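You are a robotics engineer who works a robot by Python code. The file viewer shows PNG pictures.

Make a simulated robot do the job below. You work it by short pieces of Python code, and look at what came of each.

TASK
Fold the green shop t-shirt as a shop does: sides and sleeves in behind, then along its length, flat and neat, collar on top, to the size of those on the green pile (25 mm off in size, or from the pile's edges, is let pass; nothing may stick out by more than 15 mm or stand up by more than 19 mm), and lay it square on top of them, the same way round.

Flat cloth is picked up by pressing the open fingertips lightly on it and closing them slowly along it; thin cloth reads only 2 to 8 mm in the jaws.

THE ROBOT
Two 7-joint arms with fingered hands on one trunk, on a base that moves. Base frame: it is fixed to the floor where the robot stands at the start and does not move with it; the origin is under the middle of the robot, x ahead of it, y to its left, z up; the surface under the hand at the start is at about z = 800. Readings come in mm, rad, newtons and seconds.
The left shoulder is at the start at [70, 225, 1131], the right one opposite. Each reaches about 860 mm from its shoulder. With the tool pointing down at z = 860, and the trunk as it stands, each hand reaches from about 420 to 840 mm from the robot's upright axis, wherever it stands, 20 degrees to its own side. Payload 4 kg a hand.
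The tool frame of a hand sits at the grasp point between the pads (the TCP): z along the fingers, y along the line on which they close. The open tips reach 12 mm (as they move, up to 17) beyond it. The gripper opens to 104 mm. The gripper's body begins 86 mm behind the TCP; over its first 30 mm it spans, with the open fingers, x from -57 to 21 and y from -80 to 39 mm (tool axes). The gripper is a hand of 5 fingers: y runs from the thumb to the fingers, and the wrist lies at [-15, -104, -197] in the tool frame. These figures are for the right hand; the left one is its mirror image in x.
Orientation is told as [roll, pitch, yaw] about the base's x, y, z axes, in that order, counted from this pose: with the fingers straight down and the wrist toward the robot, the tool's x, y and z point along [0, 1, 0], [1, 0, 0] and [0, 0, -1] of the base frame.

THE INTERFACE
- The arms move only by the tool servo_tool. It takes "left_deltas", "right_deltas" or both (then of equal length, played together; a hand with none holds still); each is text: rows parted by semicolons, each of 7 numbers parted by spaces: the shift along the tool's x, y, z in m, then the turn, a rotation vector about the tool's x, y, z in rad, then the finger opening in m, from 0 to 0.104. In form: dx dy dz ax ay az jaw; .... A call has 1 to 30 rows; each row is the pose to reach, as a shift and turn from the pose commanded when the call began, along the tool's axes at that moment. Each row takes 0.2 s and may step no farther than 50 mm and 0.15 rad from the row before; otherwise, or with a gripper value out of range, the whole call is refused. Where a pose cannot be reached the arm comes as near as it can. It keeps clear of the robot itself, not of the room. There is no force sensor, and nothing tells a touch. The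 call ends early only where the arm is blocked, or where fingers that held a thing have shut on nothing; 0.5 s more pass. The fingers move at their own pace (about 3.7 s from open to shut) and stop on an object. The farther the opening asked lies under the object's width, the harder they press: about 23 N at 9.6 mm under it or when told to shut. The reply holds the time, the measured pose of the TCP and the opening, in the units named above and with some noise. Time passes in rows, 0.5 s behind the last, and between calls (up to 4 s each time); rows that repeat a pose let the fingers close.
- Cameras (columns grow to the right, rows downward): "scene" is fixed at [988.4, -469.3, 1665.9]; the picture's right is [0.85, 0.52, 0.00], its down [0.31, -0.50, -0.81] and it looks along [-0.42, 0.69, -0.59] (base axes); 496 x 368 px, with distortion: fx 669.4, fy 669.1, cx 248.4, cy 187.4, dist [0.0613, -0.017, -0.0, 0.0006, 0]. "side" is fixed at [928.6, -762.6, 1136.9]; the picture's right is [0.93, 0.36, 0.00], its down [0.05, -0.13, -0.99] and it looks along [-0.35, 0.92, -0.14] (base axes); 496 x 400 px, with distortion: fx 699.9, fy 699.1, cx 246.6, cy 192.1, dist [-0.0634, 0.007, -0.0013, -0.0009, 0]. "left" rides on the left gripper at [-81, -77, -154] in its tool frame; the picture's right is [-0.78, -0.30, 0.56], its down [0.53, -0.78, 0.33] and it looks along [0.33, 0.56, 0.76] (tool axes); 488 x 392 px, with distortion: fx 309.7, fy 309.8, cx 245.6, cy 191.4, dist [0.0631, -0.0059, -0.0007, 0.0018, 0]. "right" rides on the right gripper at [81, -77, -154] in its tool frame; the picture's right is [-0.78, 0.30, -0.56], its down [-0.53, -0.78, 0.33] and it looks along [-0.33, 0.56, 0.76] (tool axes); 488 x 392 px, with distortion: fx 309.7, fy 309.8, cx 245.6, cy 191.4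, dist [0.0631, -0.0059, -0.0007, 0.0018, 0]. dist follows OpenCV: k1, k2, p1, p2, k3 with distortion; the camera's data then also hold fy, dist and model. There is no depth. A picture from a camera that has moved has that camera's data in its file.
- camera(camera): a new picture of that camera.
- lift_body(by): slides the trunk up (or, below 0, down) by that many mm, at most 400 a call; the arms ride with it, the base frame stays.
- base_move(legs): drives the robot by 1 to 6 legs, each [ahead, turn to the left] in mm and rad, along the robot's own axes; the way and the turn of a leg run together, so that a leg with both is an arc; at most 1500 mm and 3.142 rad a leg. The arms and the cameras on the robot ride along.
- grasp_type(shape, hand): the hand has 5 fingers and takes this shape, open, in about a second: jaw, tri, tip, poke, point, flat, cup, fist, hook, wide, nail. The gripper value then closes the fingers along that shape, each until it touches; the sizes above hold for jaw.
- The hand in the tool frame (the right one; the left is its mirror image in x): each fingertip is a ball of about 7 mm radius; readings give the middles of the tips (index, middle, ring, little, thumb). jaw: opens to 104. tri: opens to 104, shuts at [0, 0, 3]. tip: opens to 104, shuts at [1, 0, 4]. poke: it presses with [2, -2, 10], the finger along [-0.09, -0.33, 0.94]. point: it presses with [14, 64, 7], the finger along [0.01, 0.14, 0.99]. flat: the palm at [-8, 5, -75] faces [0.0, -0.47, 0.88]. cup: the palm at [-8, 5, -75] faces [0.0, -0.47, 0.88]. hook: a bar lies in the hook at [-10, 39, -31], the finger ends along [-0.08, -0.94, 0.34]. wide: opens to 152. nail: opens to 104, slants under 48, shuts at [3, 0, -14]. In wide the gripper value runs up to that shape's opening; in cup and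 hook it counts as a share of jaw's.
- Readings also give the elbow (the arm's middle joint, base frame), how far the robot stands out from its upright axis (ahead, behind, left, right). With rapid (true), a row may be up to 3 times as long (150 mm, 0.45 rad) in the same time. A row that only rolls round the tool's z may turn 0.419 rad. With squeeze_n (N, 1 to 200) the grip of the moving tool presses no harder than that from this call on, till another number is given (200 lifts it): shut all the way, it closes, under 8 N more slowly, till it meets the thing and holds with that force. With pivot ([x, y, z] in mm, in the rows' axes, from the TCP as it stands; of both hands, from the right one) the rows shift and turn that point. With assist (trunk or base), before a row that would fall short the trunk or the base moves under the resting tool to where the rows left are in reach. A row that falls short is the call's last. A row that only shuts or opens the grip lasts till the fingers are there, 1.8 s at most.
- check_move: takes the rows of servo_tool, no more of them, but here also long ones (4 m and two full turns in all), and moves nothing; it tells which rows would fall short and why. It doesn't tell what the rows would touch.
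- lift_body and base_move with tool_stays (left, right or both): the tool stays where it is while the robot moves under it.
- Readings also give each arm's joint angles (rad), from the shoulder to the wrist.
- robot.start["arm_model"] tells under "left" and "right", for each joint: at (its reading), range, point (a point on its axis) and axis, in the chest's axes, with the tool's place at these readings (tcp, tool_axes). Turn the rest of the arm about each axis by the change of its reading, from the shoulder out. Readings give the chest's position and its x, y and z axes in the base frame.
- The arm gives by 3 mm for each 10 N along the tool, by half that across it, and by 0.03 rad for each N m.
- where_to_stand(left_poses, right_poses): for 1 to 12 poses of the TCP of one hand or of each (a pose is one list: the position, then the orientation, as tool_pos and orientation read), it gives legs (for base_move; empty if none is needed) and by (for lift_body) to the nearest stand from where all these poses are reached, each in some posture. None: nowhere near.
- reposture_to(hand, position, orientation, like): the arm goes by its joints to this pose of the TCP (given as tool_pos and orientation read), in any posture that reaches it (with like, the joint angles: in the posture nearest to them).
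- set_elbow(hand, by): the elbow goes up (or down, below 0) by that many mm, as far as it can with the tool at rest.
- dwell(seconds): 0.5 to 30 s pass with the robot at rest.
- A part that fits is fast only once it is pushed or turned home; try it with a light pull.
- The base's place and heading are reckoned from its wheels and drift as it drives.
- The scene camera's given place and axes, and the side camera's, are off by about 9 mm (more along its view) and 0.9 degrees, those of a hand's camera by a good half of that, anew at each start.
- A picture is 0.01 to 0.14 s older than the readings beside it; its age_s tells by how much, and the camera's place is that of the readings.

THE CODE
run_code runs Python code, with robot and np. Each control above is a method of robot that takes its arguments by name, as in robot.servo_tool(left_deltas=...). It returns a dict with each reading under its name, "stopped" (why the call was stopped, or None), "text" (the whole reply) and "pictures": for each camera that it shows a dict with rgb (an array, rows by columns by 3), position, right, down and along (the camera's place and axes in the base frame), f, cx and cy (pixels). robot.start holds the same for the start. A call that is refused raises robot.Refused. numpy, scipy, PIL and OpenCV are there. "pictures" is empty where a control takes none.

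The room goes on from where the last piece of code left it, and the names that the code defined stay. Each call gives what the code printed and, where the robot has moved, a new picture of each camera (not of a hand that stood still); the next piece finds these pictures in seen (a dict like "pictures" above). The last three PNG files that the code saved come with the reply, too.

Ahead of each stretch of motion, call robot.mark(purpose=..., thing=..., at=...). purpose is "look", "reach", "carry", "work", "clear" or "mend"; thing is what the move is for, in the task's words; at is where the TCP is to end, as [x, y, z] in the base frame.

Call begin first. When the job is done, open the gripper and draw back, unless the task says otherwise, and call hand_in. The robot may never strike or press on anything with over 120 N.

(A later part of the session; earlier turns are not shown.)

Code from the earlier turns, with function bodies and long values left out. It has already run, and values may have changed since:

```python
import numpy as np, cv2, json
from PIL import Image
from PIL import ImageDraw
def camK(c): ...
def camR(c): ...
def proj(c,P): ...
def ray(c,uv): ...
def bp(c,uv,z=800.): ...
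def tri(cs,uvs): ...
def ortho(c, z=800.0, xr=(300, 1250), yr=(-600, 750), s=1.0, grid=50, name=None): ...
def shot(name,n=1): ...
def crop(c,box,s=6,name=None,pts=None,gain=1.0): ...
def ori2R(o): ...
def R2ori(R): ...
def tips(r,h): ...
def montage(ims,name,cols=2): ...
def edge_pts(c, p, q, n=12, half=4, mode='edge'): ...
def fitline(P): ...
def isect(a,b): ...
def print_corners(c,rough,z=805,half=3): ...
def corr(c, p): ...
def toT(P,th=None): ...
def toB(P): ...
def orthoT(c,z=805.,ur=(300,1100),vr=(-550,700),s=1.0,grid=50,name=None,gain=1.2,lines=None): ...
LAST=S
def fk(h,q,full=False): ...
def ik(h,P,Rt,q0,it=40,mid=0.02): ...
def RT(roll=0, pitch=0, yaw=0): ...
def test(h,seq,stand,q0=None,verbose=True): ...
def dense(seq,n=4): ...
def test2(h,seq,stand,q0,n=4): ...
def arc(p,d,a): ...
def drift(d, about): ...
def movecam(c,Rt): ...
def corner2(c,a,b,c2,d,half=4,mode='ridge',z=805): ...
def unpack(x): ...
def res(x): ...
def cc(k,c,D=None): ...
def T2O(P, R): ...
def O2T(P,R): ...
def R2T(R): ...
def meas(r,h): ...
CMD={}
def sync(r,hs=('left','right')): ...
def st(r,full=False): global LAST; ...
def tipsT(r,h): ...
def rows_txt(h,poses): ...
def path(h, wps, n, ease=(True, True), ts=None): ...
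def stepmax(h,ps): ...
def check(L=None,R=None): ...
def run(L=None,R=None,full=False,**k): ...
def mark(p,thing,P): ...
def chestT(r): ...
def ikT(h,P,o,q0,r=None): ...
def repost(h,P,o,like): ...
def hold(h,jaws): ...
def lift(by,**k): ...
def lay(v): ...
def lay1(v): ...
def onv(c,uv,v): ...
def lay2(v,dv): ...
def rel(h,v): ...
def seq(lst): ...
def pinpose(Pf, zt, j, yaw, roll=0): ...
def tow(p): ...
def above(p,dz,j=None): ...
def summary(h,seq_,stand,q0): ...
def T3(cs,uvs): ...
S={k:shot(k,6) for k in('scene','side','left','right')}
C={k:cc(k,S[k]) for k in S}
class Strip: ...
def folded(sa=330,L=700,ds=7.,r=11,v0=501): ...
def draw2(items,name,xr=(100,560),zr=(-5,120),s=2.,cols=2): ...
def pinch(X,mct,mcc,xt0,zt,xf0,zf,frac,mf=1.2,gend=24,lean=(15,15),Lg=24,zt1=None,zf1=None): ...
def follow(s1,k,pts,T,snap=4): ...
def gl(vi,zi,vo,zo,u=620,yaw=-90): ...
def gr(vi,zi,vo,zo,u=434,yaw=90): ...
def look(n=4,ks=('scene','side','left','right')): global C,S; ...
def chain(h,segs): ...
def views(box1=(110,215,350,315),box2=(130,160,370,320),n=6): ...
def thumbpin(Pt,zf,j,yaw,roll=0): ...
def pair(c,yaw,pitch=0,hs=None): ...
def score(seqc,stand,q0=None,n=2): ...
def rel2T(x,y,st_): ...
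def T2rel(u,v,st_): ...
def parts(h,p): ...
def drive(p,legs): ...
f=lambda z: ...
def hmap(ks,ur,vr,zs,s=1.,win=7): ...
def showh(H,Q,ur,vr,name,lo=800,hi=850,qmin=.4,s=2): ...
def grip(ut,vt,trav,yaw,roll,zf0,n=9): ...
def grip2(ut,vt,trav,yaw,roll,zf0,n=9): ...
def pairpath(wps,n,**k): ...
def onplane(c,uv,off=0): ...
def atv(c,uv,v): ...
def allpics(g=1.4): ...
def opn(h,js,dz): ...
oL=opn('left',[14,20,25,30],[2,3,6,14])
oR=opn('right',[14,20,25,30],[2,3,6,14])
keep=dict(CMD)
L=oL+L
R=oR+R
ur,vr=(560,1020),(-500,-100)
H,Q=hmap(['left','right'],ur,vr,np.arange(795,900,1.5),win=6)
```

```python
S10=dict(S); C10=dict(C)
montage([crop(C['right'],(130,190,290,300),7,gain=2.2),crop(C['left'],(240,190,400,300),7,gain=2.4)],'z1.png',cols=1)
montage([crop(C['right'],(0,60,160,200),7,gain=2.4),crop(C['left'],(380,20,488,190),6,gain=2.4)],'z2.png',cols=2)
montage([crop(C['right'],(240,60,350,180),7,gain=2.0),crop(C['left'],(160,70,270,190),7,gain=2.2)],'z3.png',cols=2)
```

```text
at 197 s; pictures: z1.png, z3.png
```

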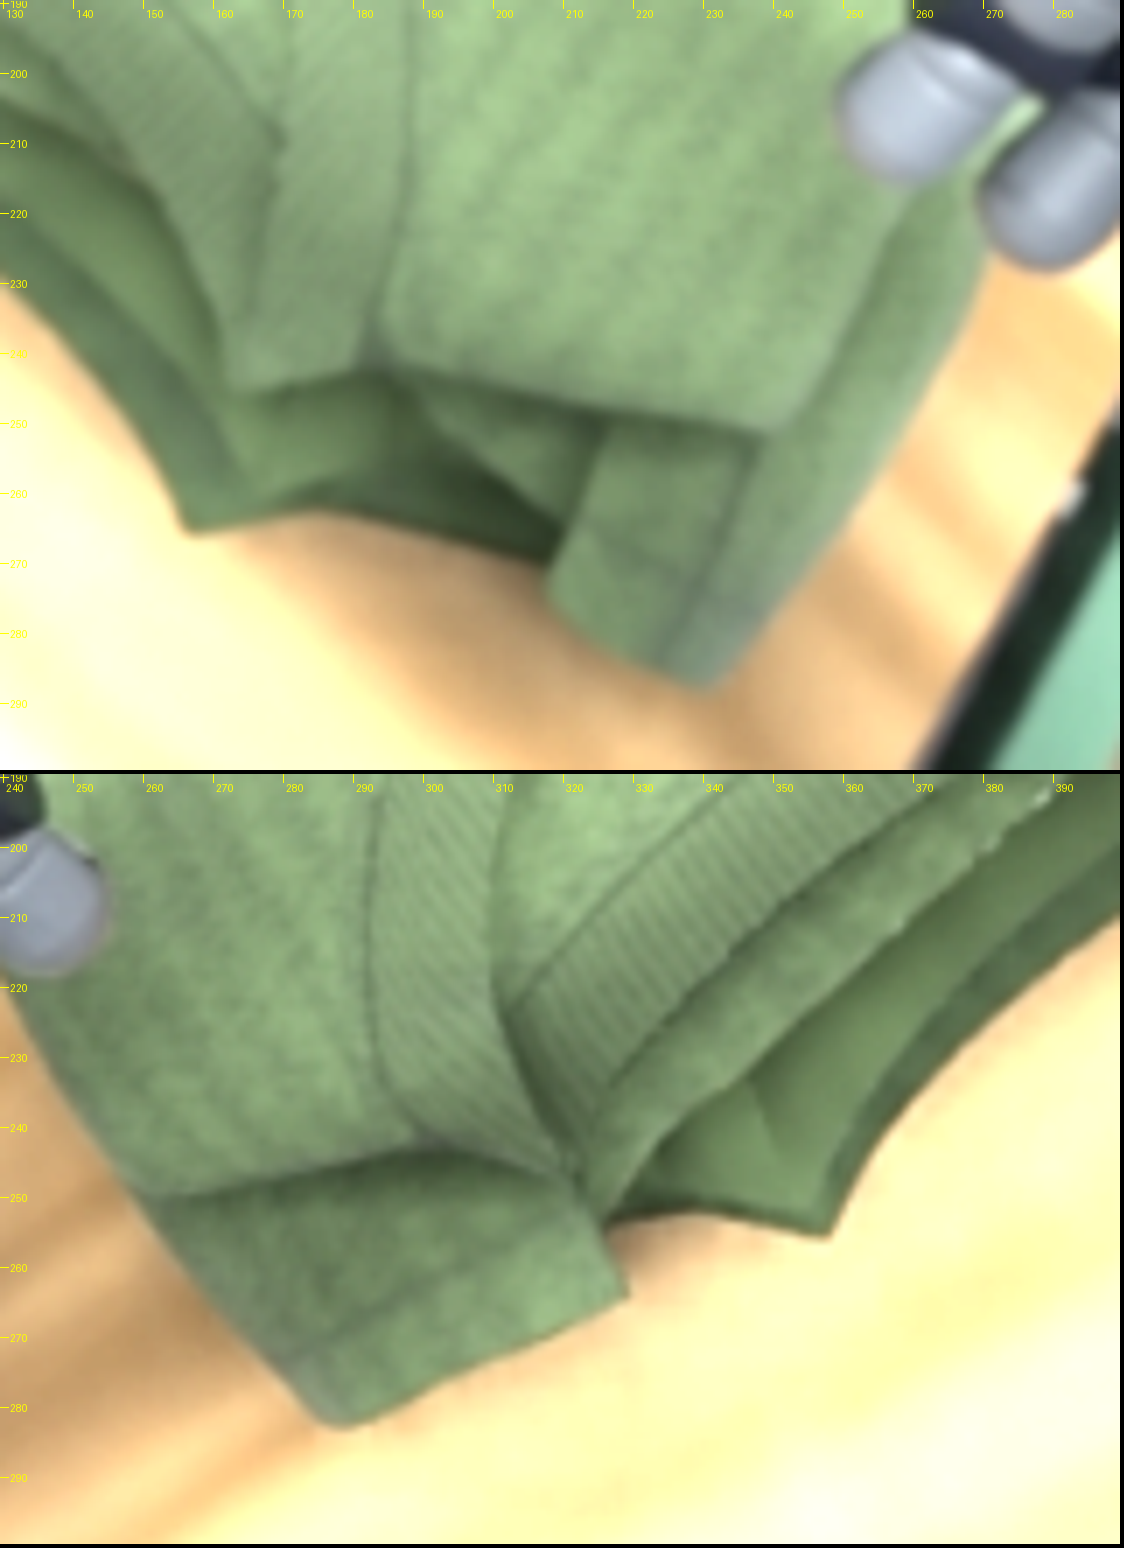

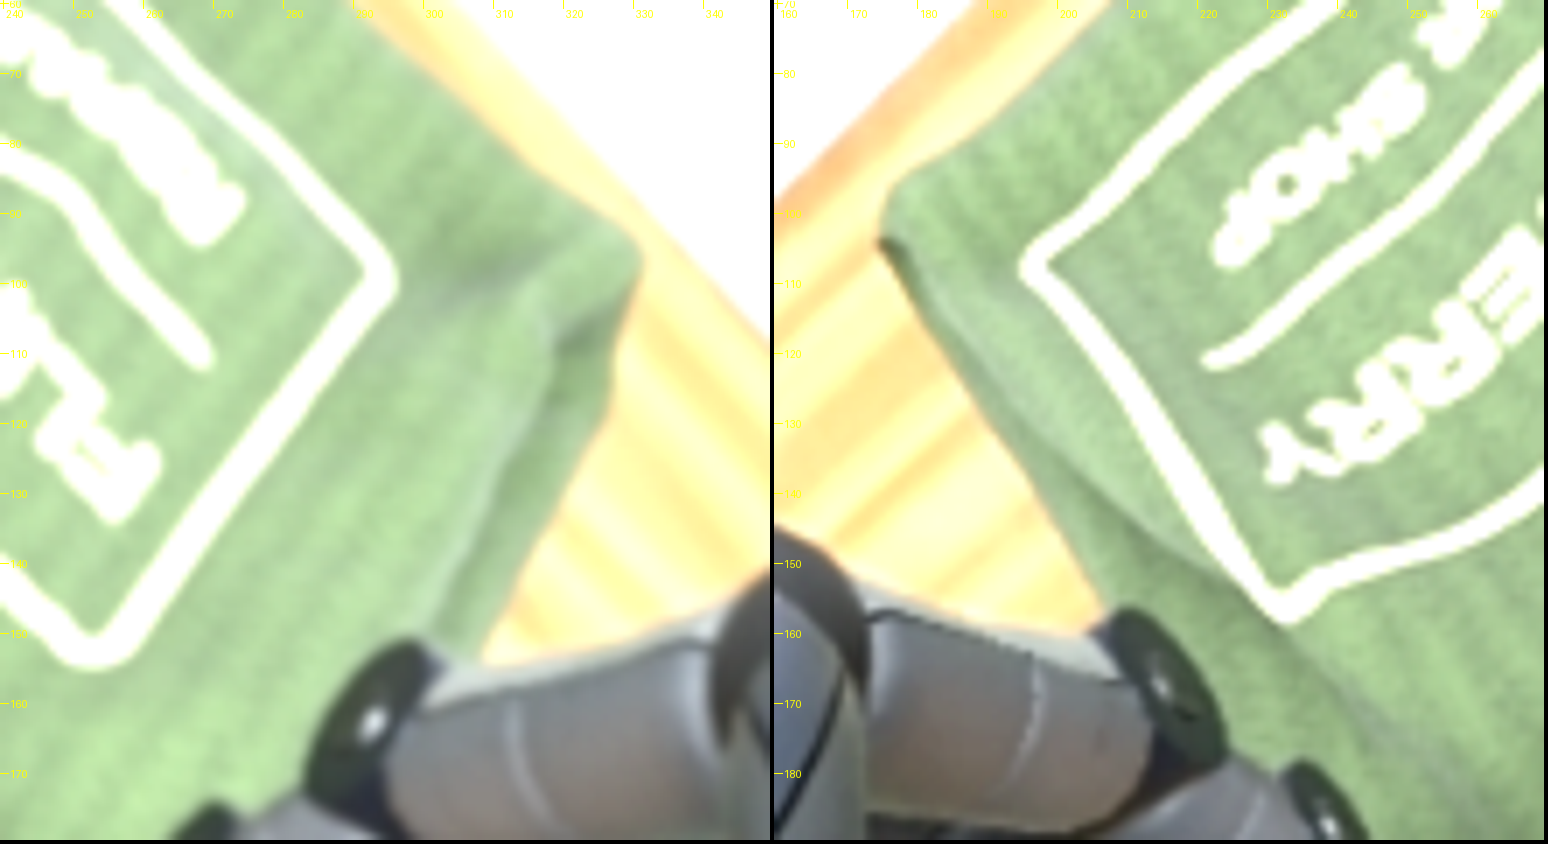

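```python
import inspect
look(6)
ims=[Image.fromarray(np.clip(C[k]['rgb']*1.2,0,255).astype(np.uint8)).resize((976,784),Image.BICUBIC) for k in ('left','right')]
montage(ims,'a.png',2)
o=[orthoT(C[k],850,(580,1030),(-510,-100),2.2,50,gain=1.4) for k in ('left','right')]
montage(o,'b.png',2)
ims=[Image.fromarray(np.clip(C[k]['rgb']*1.2,0,255).astype(np.uint8)).resize((992,800 if k=='side' else 736),Image.BICUBIC) for k in ('scene','side')]
montage(ims,'c.png',2)
```

```text
at 197 s; pictures: a.png, b.png, c.png
```

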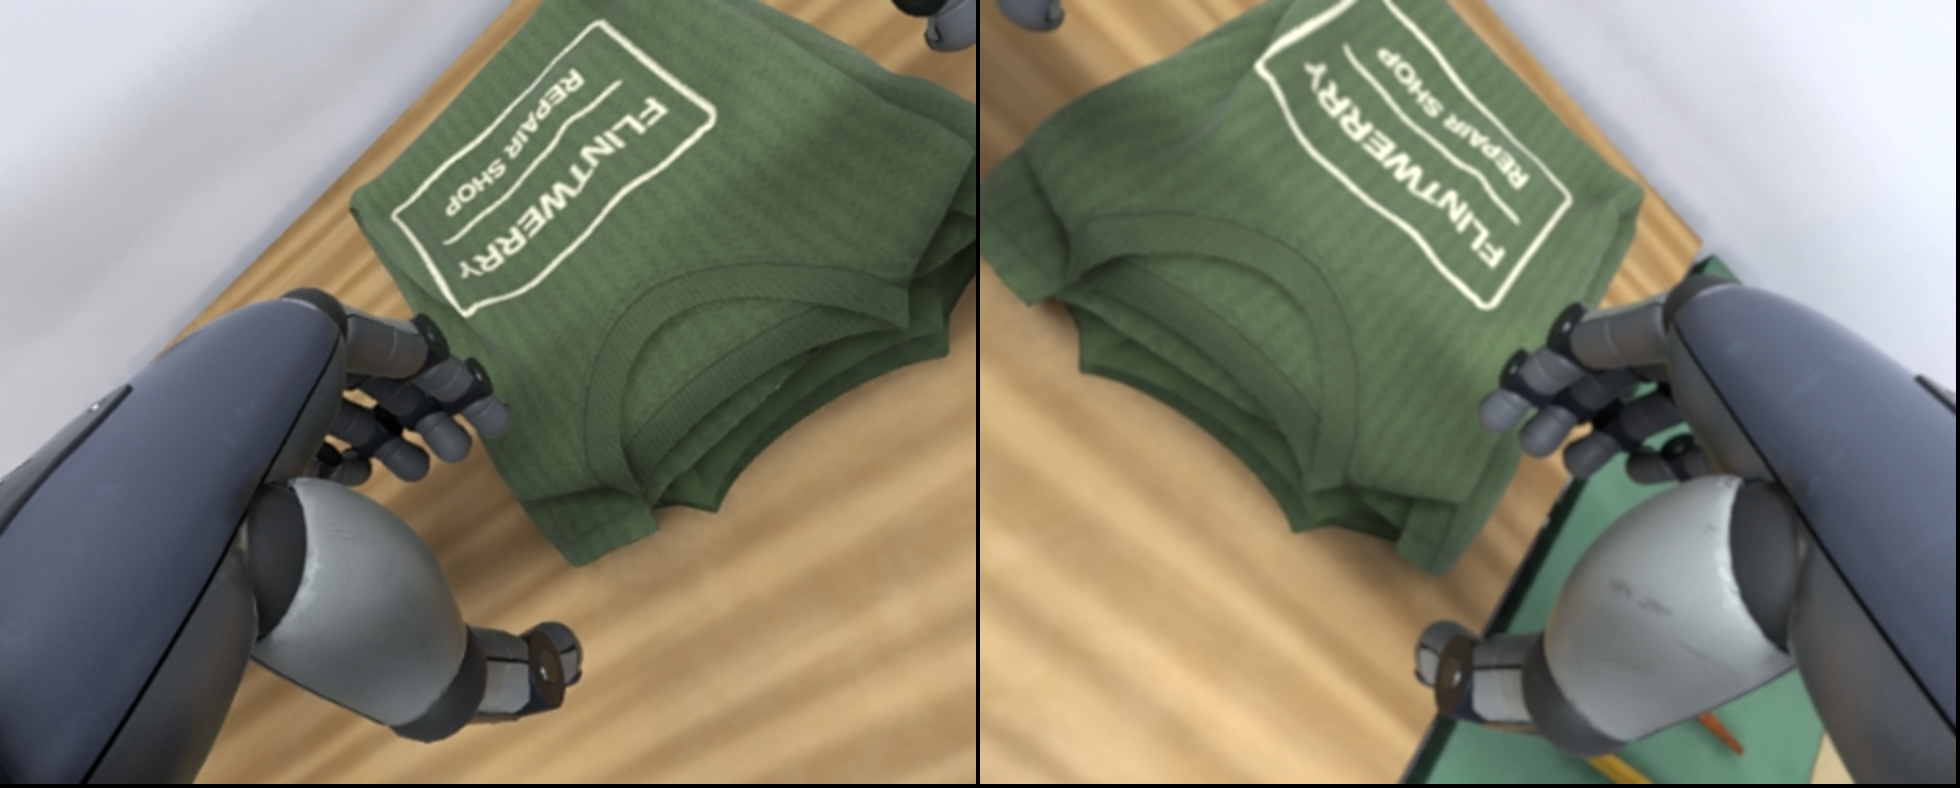

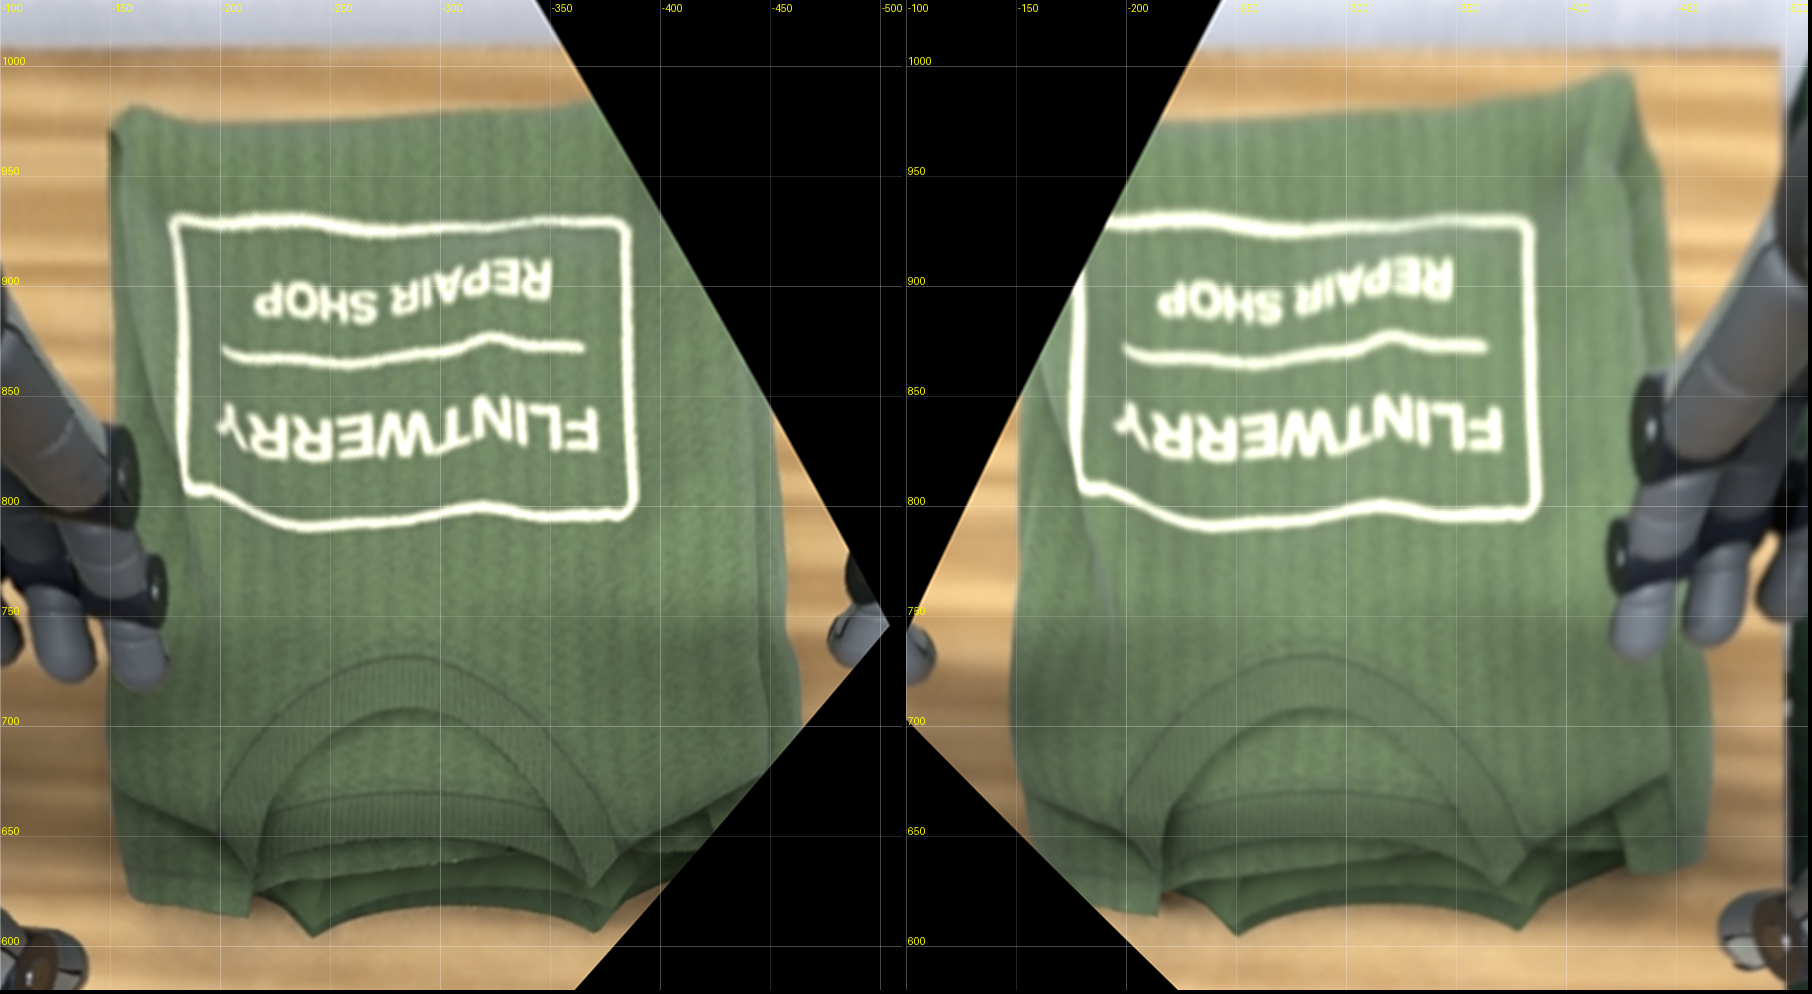

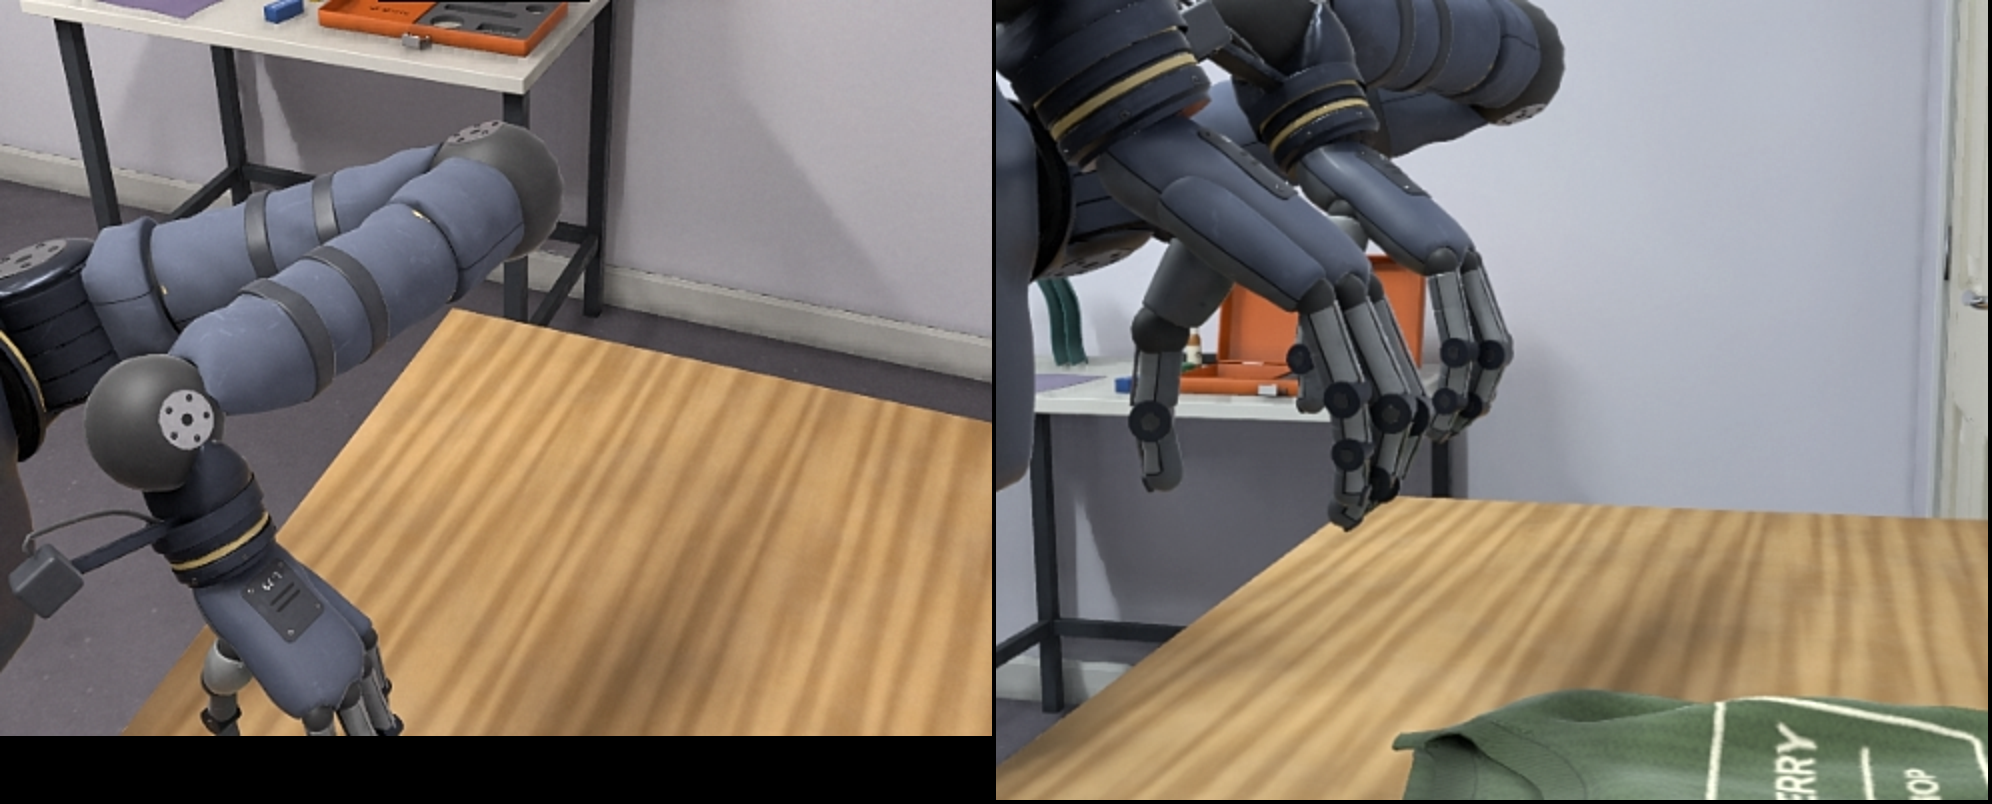

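```python
ur=(600,1010); vr=(-480,-130)
H,Q=hmap(['left','right'],ur,vr,np.arange(826,890,1.0),win=6)
showh(H,Q,ur,vr,'a.png',lo=835,hi=880,s=3)
montage([crop(C['left'],(220,200,380,300),6,gain=1.7),crop(C['right'],(130,200,290,300),6,gain=1.7),crop(C['left'],(380,20,488,180),6,gain=1.7),crop(C['right'],(0,20,110,180),6,gain=1.7)],'b.png',2)
montage([crop(C['left'],(160,60,280,200),7,gain=1.6),crop(C['right'],(250,60,350,200),7,gain=1.6)],'c.png',2)
```

```text
at 197 s; pictures: a.png, b.png, c.png
```

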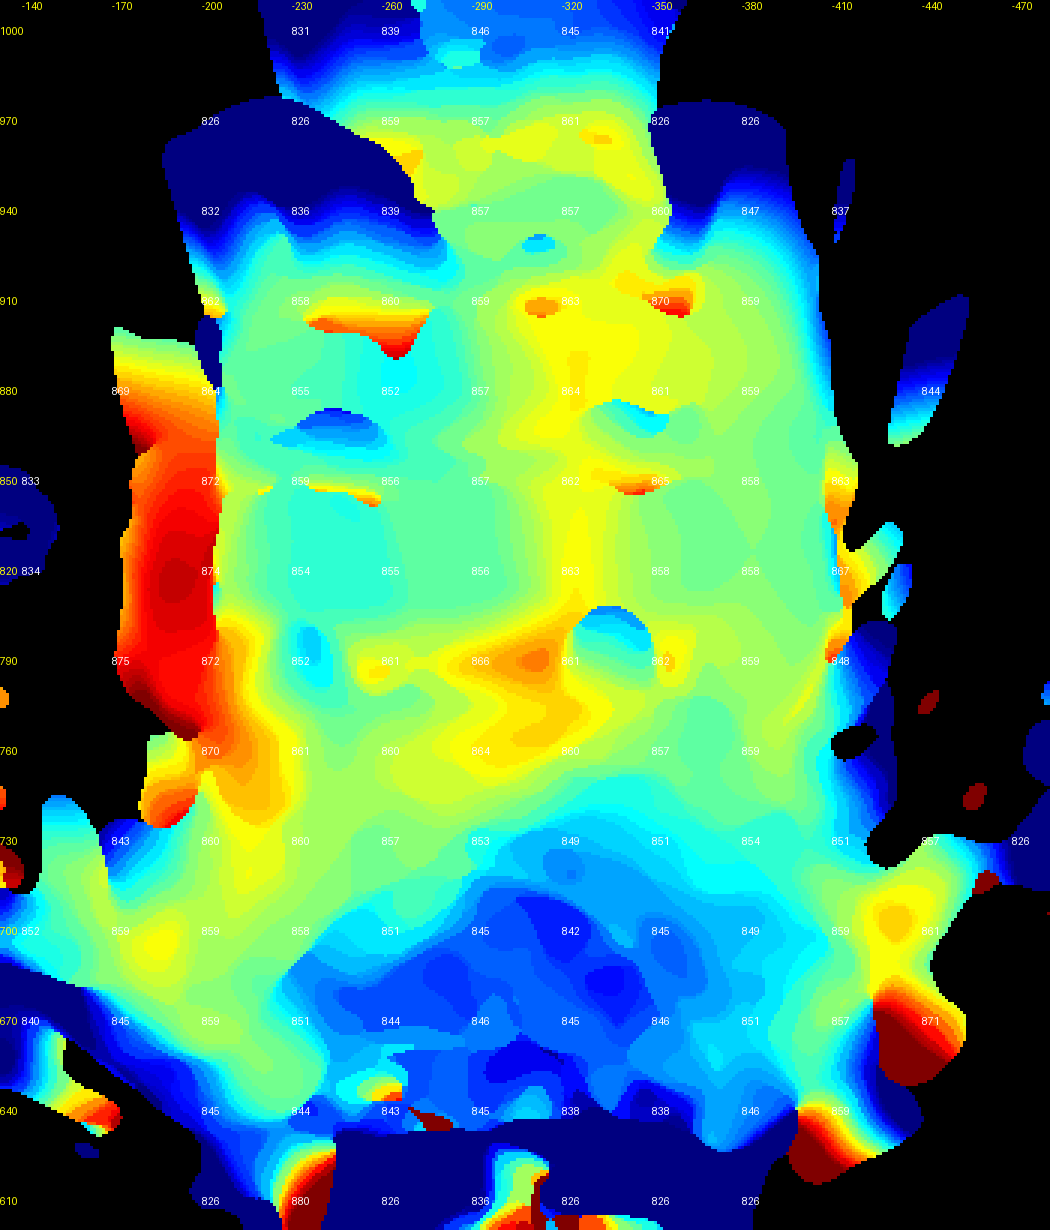

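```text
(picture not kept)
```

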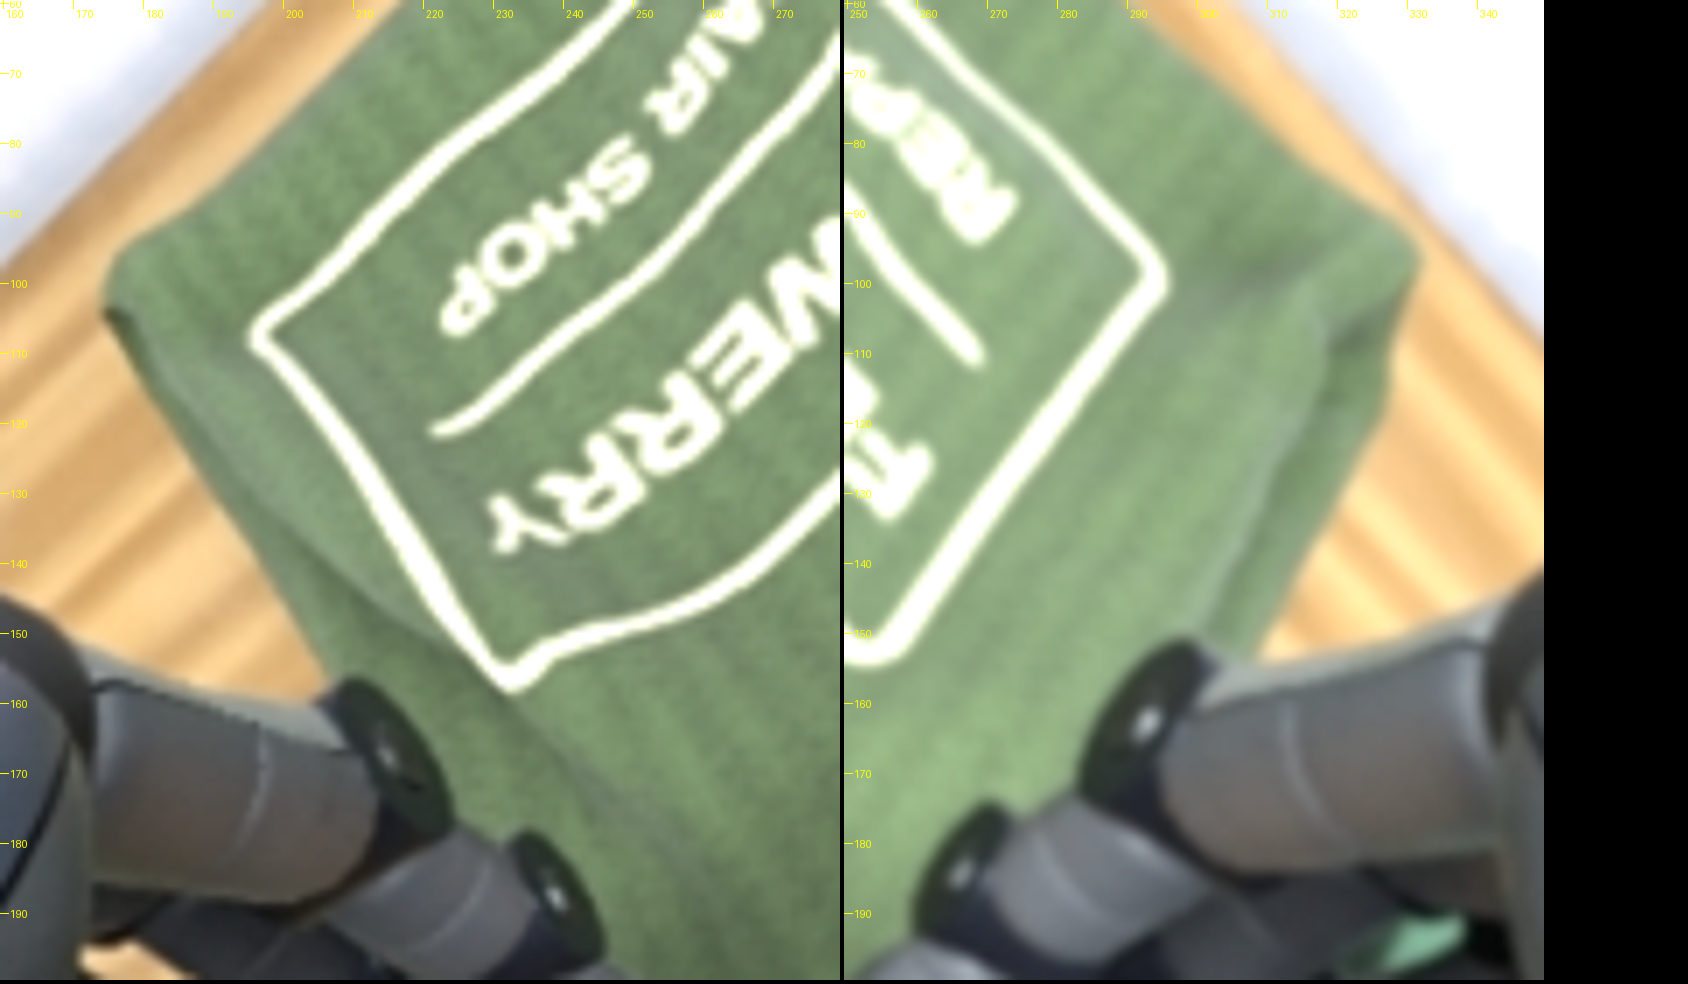

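```python
g=globals()
print([k for k in g if isinstance(g[k],dict) and any(x in g[k] for x in ('scene','side','left','right')) ])
import os
print([f for f in os.listdir('.')][:100])
for k in g.copy():
    if isinstance(g[k],dict) and k[0] in 'C' and k!='CMD':
        print(k,{c:(toT(np.array(g[k][c]['position'])).round() if 'position' in g[k][c] else list(g[k][c].keys())) for c in g[k] if c in('left','right')})
```

```text
['seen', 'S', 'P0', 'A0', 'pc', 'CP', 'cr', 'cs', 'A1', 'cl', 'csn', 'AM', 'A2', 'C2', 'cr0', 'cl1', 'CMD', 'A3', 'B', 'C', 'B4', 'B5', 'C5', 'B6', 'C6', 'B7', 'BP', 'CPile', 'o1', 'RDY', 'S8', 'C8', 'S9', 'C9', 'keep', 'S10', 'C10']
['big_scene.png', 'now.json', '.link', 'o_scene.png', 'ortho.png', '.new', 'big_side.png', 'a.png', '.mark', 'o_left.png', 'c.png', 'h.png', '.shown', 'z3.png', 'z1.png', 'big_right.png', 'all.png', 'printed.txt', 'big_left.png', 'pics', 'z2.png', 'o_right.png', 'm.png', 'b.png']
Traceback (most recent call last):
  File "code112", line 8, in <module>
    print(k,{c:(toT(np.array(g[k][c]['position'])).round() if 'position' in g[k][c] else list(g[k][c].keys())) for c in g[k] if c in('left','right')})
                                                                                              ^^^^^^^^^^^^
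AttributeError: 'numpy.ndarray' object has no attribute 'keys'
at 197 s; pictures: none, as the robot has not moved
```

```python
for k in ['P0','A0','A1','A2','C2','A3','B','B4','B5','C5','B6','C6','B7','BP','CPile','S8','C8','S9','C9','C10']:
    d=g[k]
    try: print(k,{c:toT(np.array(d[c]['position'])).round().tolist() for c in d})
    except Exception as e: print(k,'err',e)
fs=sorted(os.listdir('pics')); print(len(fs),fs[:10],fs[-10:])
```

```text
P0 {'scene': [901.0, -621.0, 1666.0], 'right': [541.0, 6.0, 1182.0], 'left': [368.0, 311.0, 1254.0], 'side': [795.0, -901.0, 1137.0]}
A0 {'scene': [901.0, -621.0, 1666.0], 'side': [795.0, -901.0, 1137.0], 'left': [368.0, 311.0, 1254.0], 'right': [541.0, 6.0, 1182.0]}
A1 {'scene': [901.0, -621.0, 1666.0], 'side': [795.0, -901.0, 1137.0], 'left': [107.0, 253.0, 1255.0], 'right': [111.0, -99.0, 1183.0]}
A2 {'scene': [901.0, -621.0, 1666.0], 'side': [795.0, -901.0, 1137.0], 'left': [437.0, 579.0, 1255.0], 'right': [659.0, 305.0, 1183.0]}
C2 {'scene': [907.0, -619.0, 1673.0], 'side': [800.0, -900.0, 1136.0], 'left': [443.0, 579.0, 1257.0], 'right': [666.0, 307.0, 1176.0]}
A3 {'left': [695.0, 450.0, 1094.0], 'right': [688.0, -2.0, 1094.0]}
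B {'side': [795.0, -901.0, 1137.0], 'left': [536.0, 491.0, 1054.0], 'right': [357.0, 346.0, 1037.0], 'scene': [901.0, -621.0, 1666.0]}
B4 {'scene': [901.0, -621.0, 1666.0], 'side': [795.0, -901.0, 1137.0], 'left': [464.0, 404.0, 1244.0], 'right': [467.0, -17.0, 1246.0]}
B5 {'side': [795.0, -901.0, 1137.0], 'scene': [901.0, -621.0, 1666.0], 'left': [422.0, 310.0, 1076.0], 'right': [499.0, -23.0, 1076.0]}
C5 {'side': [800.0, -900.0, 1136.0], 'scene': [907.0, -619.0, 1673.0], 'left': [425.0, 305.0, 1079.0], 'right': [501.0, -25.0, 1070.0]}
B6 {'side': [795.0, -901.0, 1137.0], 'left': [461.0, 231.0, 1084.0], 'right': [416.0, -74.0, 1084.0], 'scene': [901.0, -621.0, 1666.0]}
C6 {'side': [800.0, -900.0, 1136.0], 'left': [462.0, 221.0, 1086.0], 'right': [414.0, -72.0, 1077.0], 'scene': [907.0, -619.0, 1673.0]}
B7 {'side': [795.0, -901.0, 1137.0], 'left': [458.0, 160.0, 1083.0], 'right': [349.0, -127.0, 1084.0], 'scene': [901.0, -621.0, 1666.0]}
BP err only integers, slices (`:`), ellipsis (`...`), numpy.newaxis (`None`) and integer or boolean arrays are valid indices
CPile err only integers, slices (`:`), ellipsis (`...`), numpy.newaxis (`None`) and integer or boolean arrays are valid indices
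S8 {'scene': [901.0, -621.0, 1666.0], 'side': [795.0, -901.0, 1137.0], 'left': [609.0, 269.0, 1159.0], 'right': [676.0, 214.0, 1159.0]}
C8 {'scene': [907.0, -619.0, 1673.0], 'side': [800.0, -900.0, 1136.0], 'left': [610.0, 267.0, 1162.0], 'right': [674.0, 216.0, 1153.0]}
S9 {'scene': [901.0, -621.0, 1666.0], 'side': [795.0, -901.0, 1137.0], 'left': [489.0, 115.0, 962.0], 'right': [570.0, 110.0, 962.0]}
C9 {'scene': [907.0, -619.0, 1673.0], 'side': [800.0, -900.0, 1136.0], 'left': [487.0, 116.0, 966.0], 'right': [561.0, 112.0, 957.0]}
C10 {'scene': [907.0, -619.0, 1673.0], 'side': [800.0, -900.0, 1136.0], 'left': [548.0, -268.0, 1200.0], 'right': [550.0, -333.0, 1191.0]}
2736 ['000_left.json', '000_left.png', '000_right.json', '000_right.png', '000_scene.json', '000_scene.png', '000_side.json', '000_side.png', '001_left.json', '001_left.png'] ['995_left.json', '995_left.png', '996_left.json', '996_left.png', '997_left.json', '997_left.png', '998_left.json', '998_left.png', '999_right.json', '999_right.png']
at 197 s; pictures: none, as the robot has not moved
```

```python
import json,re
ids=sorted([int(f.split('_')[0]) for f in fs if f.endswith('scene.png')])
print(len(ids))
j=json.load(open('pics/%03d_scene.json'%ids[-1])); print(j.keys())
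prev=None; keepids=[]
for i in ids:
    im=cv2.resize(cv2.imread('pics/%03d_scene.png'%i),(62,46),interpolation=cv2.INTER_AREA).astype(float)
    if prev is None or np.abs(im-prev).mean()>2.5: keepids.append(i)
    prev=im
print(len(keepids),keepids)
def sheet(idl,cam,name,cols=6,sc=.66):
    ims=[]
    for i in idl:
        I=Image.open('pics/%03d_%s.png'%(i,cam)).convert('RGB'); I=I.resize((int(I.width*sc),int(I.height*sc))); ImageDraw.Draw(I).text((3,3),str(i),fill='red'); ims.append(I)
    montage(ims,name,cols)
sheet(keepids[:48],'scene','a.png'); 
if len(keepids)>48: sheet(keepids[48:96],'scene','b.png')
```

```text
343
dict_keys(['position', 'right', 'down', 'along', 'f', 'cx', 'cy', 'fy', 'dist', 'model', 'age_s'])
47 [0, 39, 57, 86, 88, 90, 94, 111, 127, 141, 161, 180, 182, 191, 205, 218, 226, 242, 264, 275, 292, 311, 331, 338, 356, 370, 387, 401, 419, 475, 501, 529, 556, 582, 609, 659, 734, 790, 824, 907, 941, 975, 1011, 1055, 1100, 1147, 1183]
at 197 s; pictures: a.png
```

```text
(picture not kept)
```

```python
def near(i,cam):
    l=sorted([int(f.split('_')[0]) for f in fs if f.endswith(cam+'.png')]); return min(l,key=lambda x:abs(x-i))
def sheet2(lst,name,cols=3,sc=1.3,g=1.4):
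    ims=[]
    for i,cam in lst:
        i=near(i,cam); a=np.asarray(Image.open('pics/%03d_%s.png'%(i,cam)).convert('RGB')).astype(float)*g
        I=Image.fromarray(np.clip(a,0,255).astype(np.uint8)); I=I.resize((int(I.width*sc),int(I.height*sc)),Image.BICUBIC); ImageDraw.Draw(I).text((3,3),str(i)+cam,fill='red'); ims.append(I)
    montage(ims,name,cols)
sheet2([(i,'side') for i in(300,340,360,372,915,1015,1060,1105,1150)],'a.png')
sheet2([(i,c) for i in(1015,1060,1105,1150) for c in('left','right')],'b.png',cols=4,sc=1.0)
sheet2([(i,c) for i in(300,315,335,340,360,372) for c in('left','right')],'c.png',cols=4,sc=1.0)
```

```text
at 197 s; pictures: a.png, b.png, c.png
```

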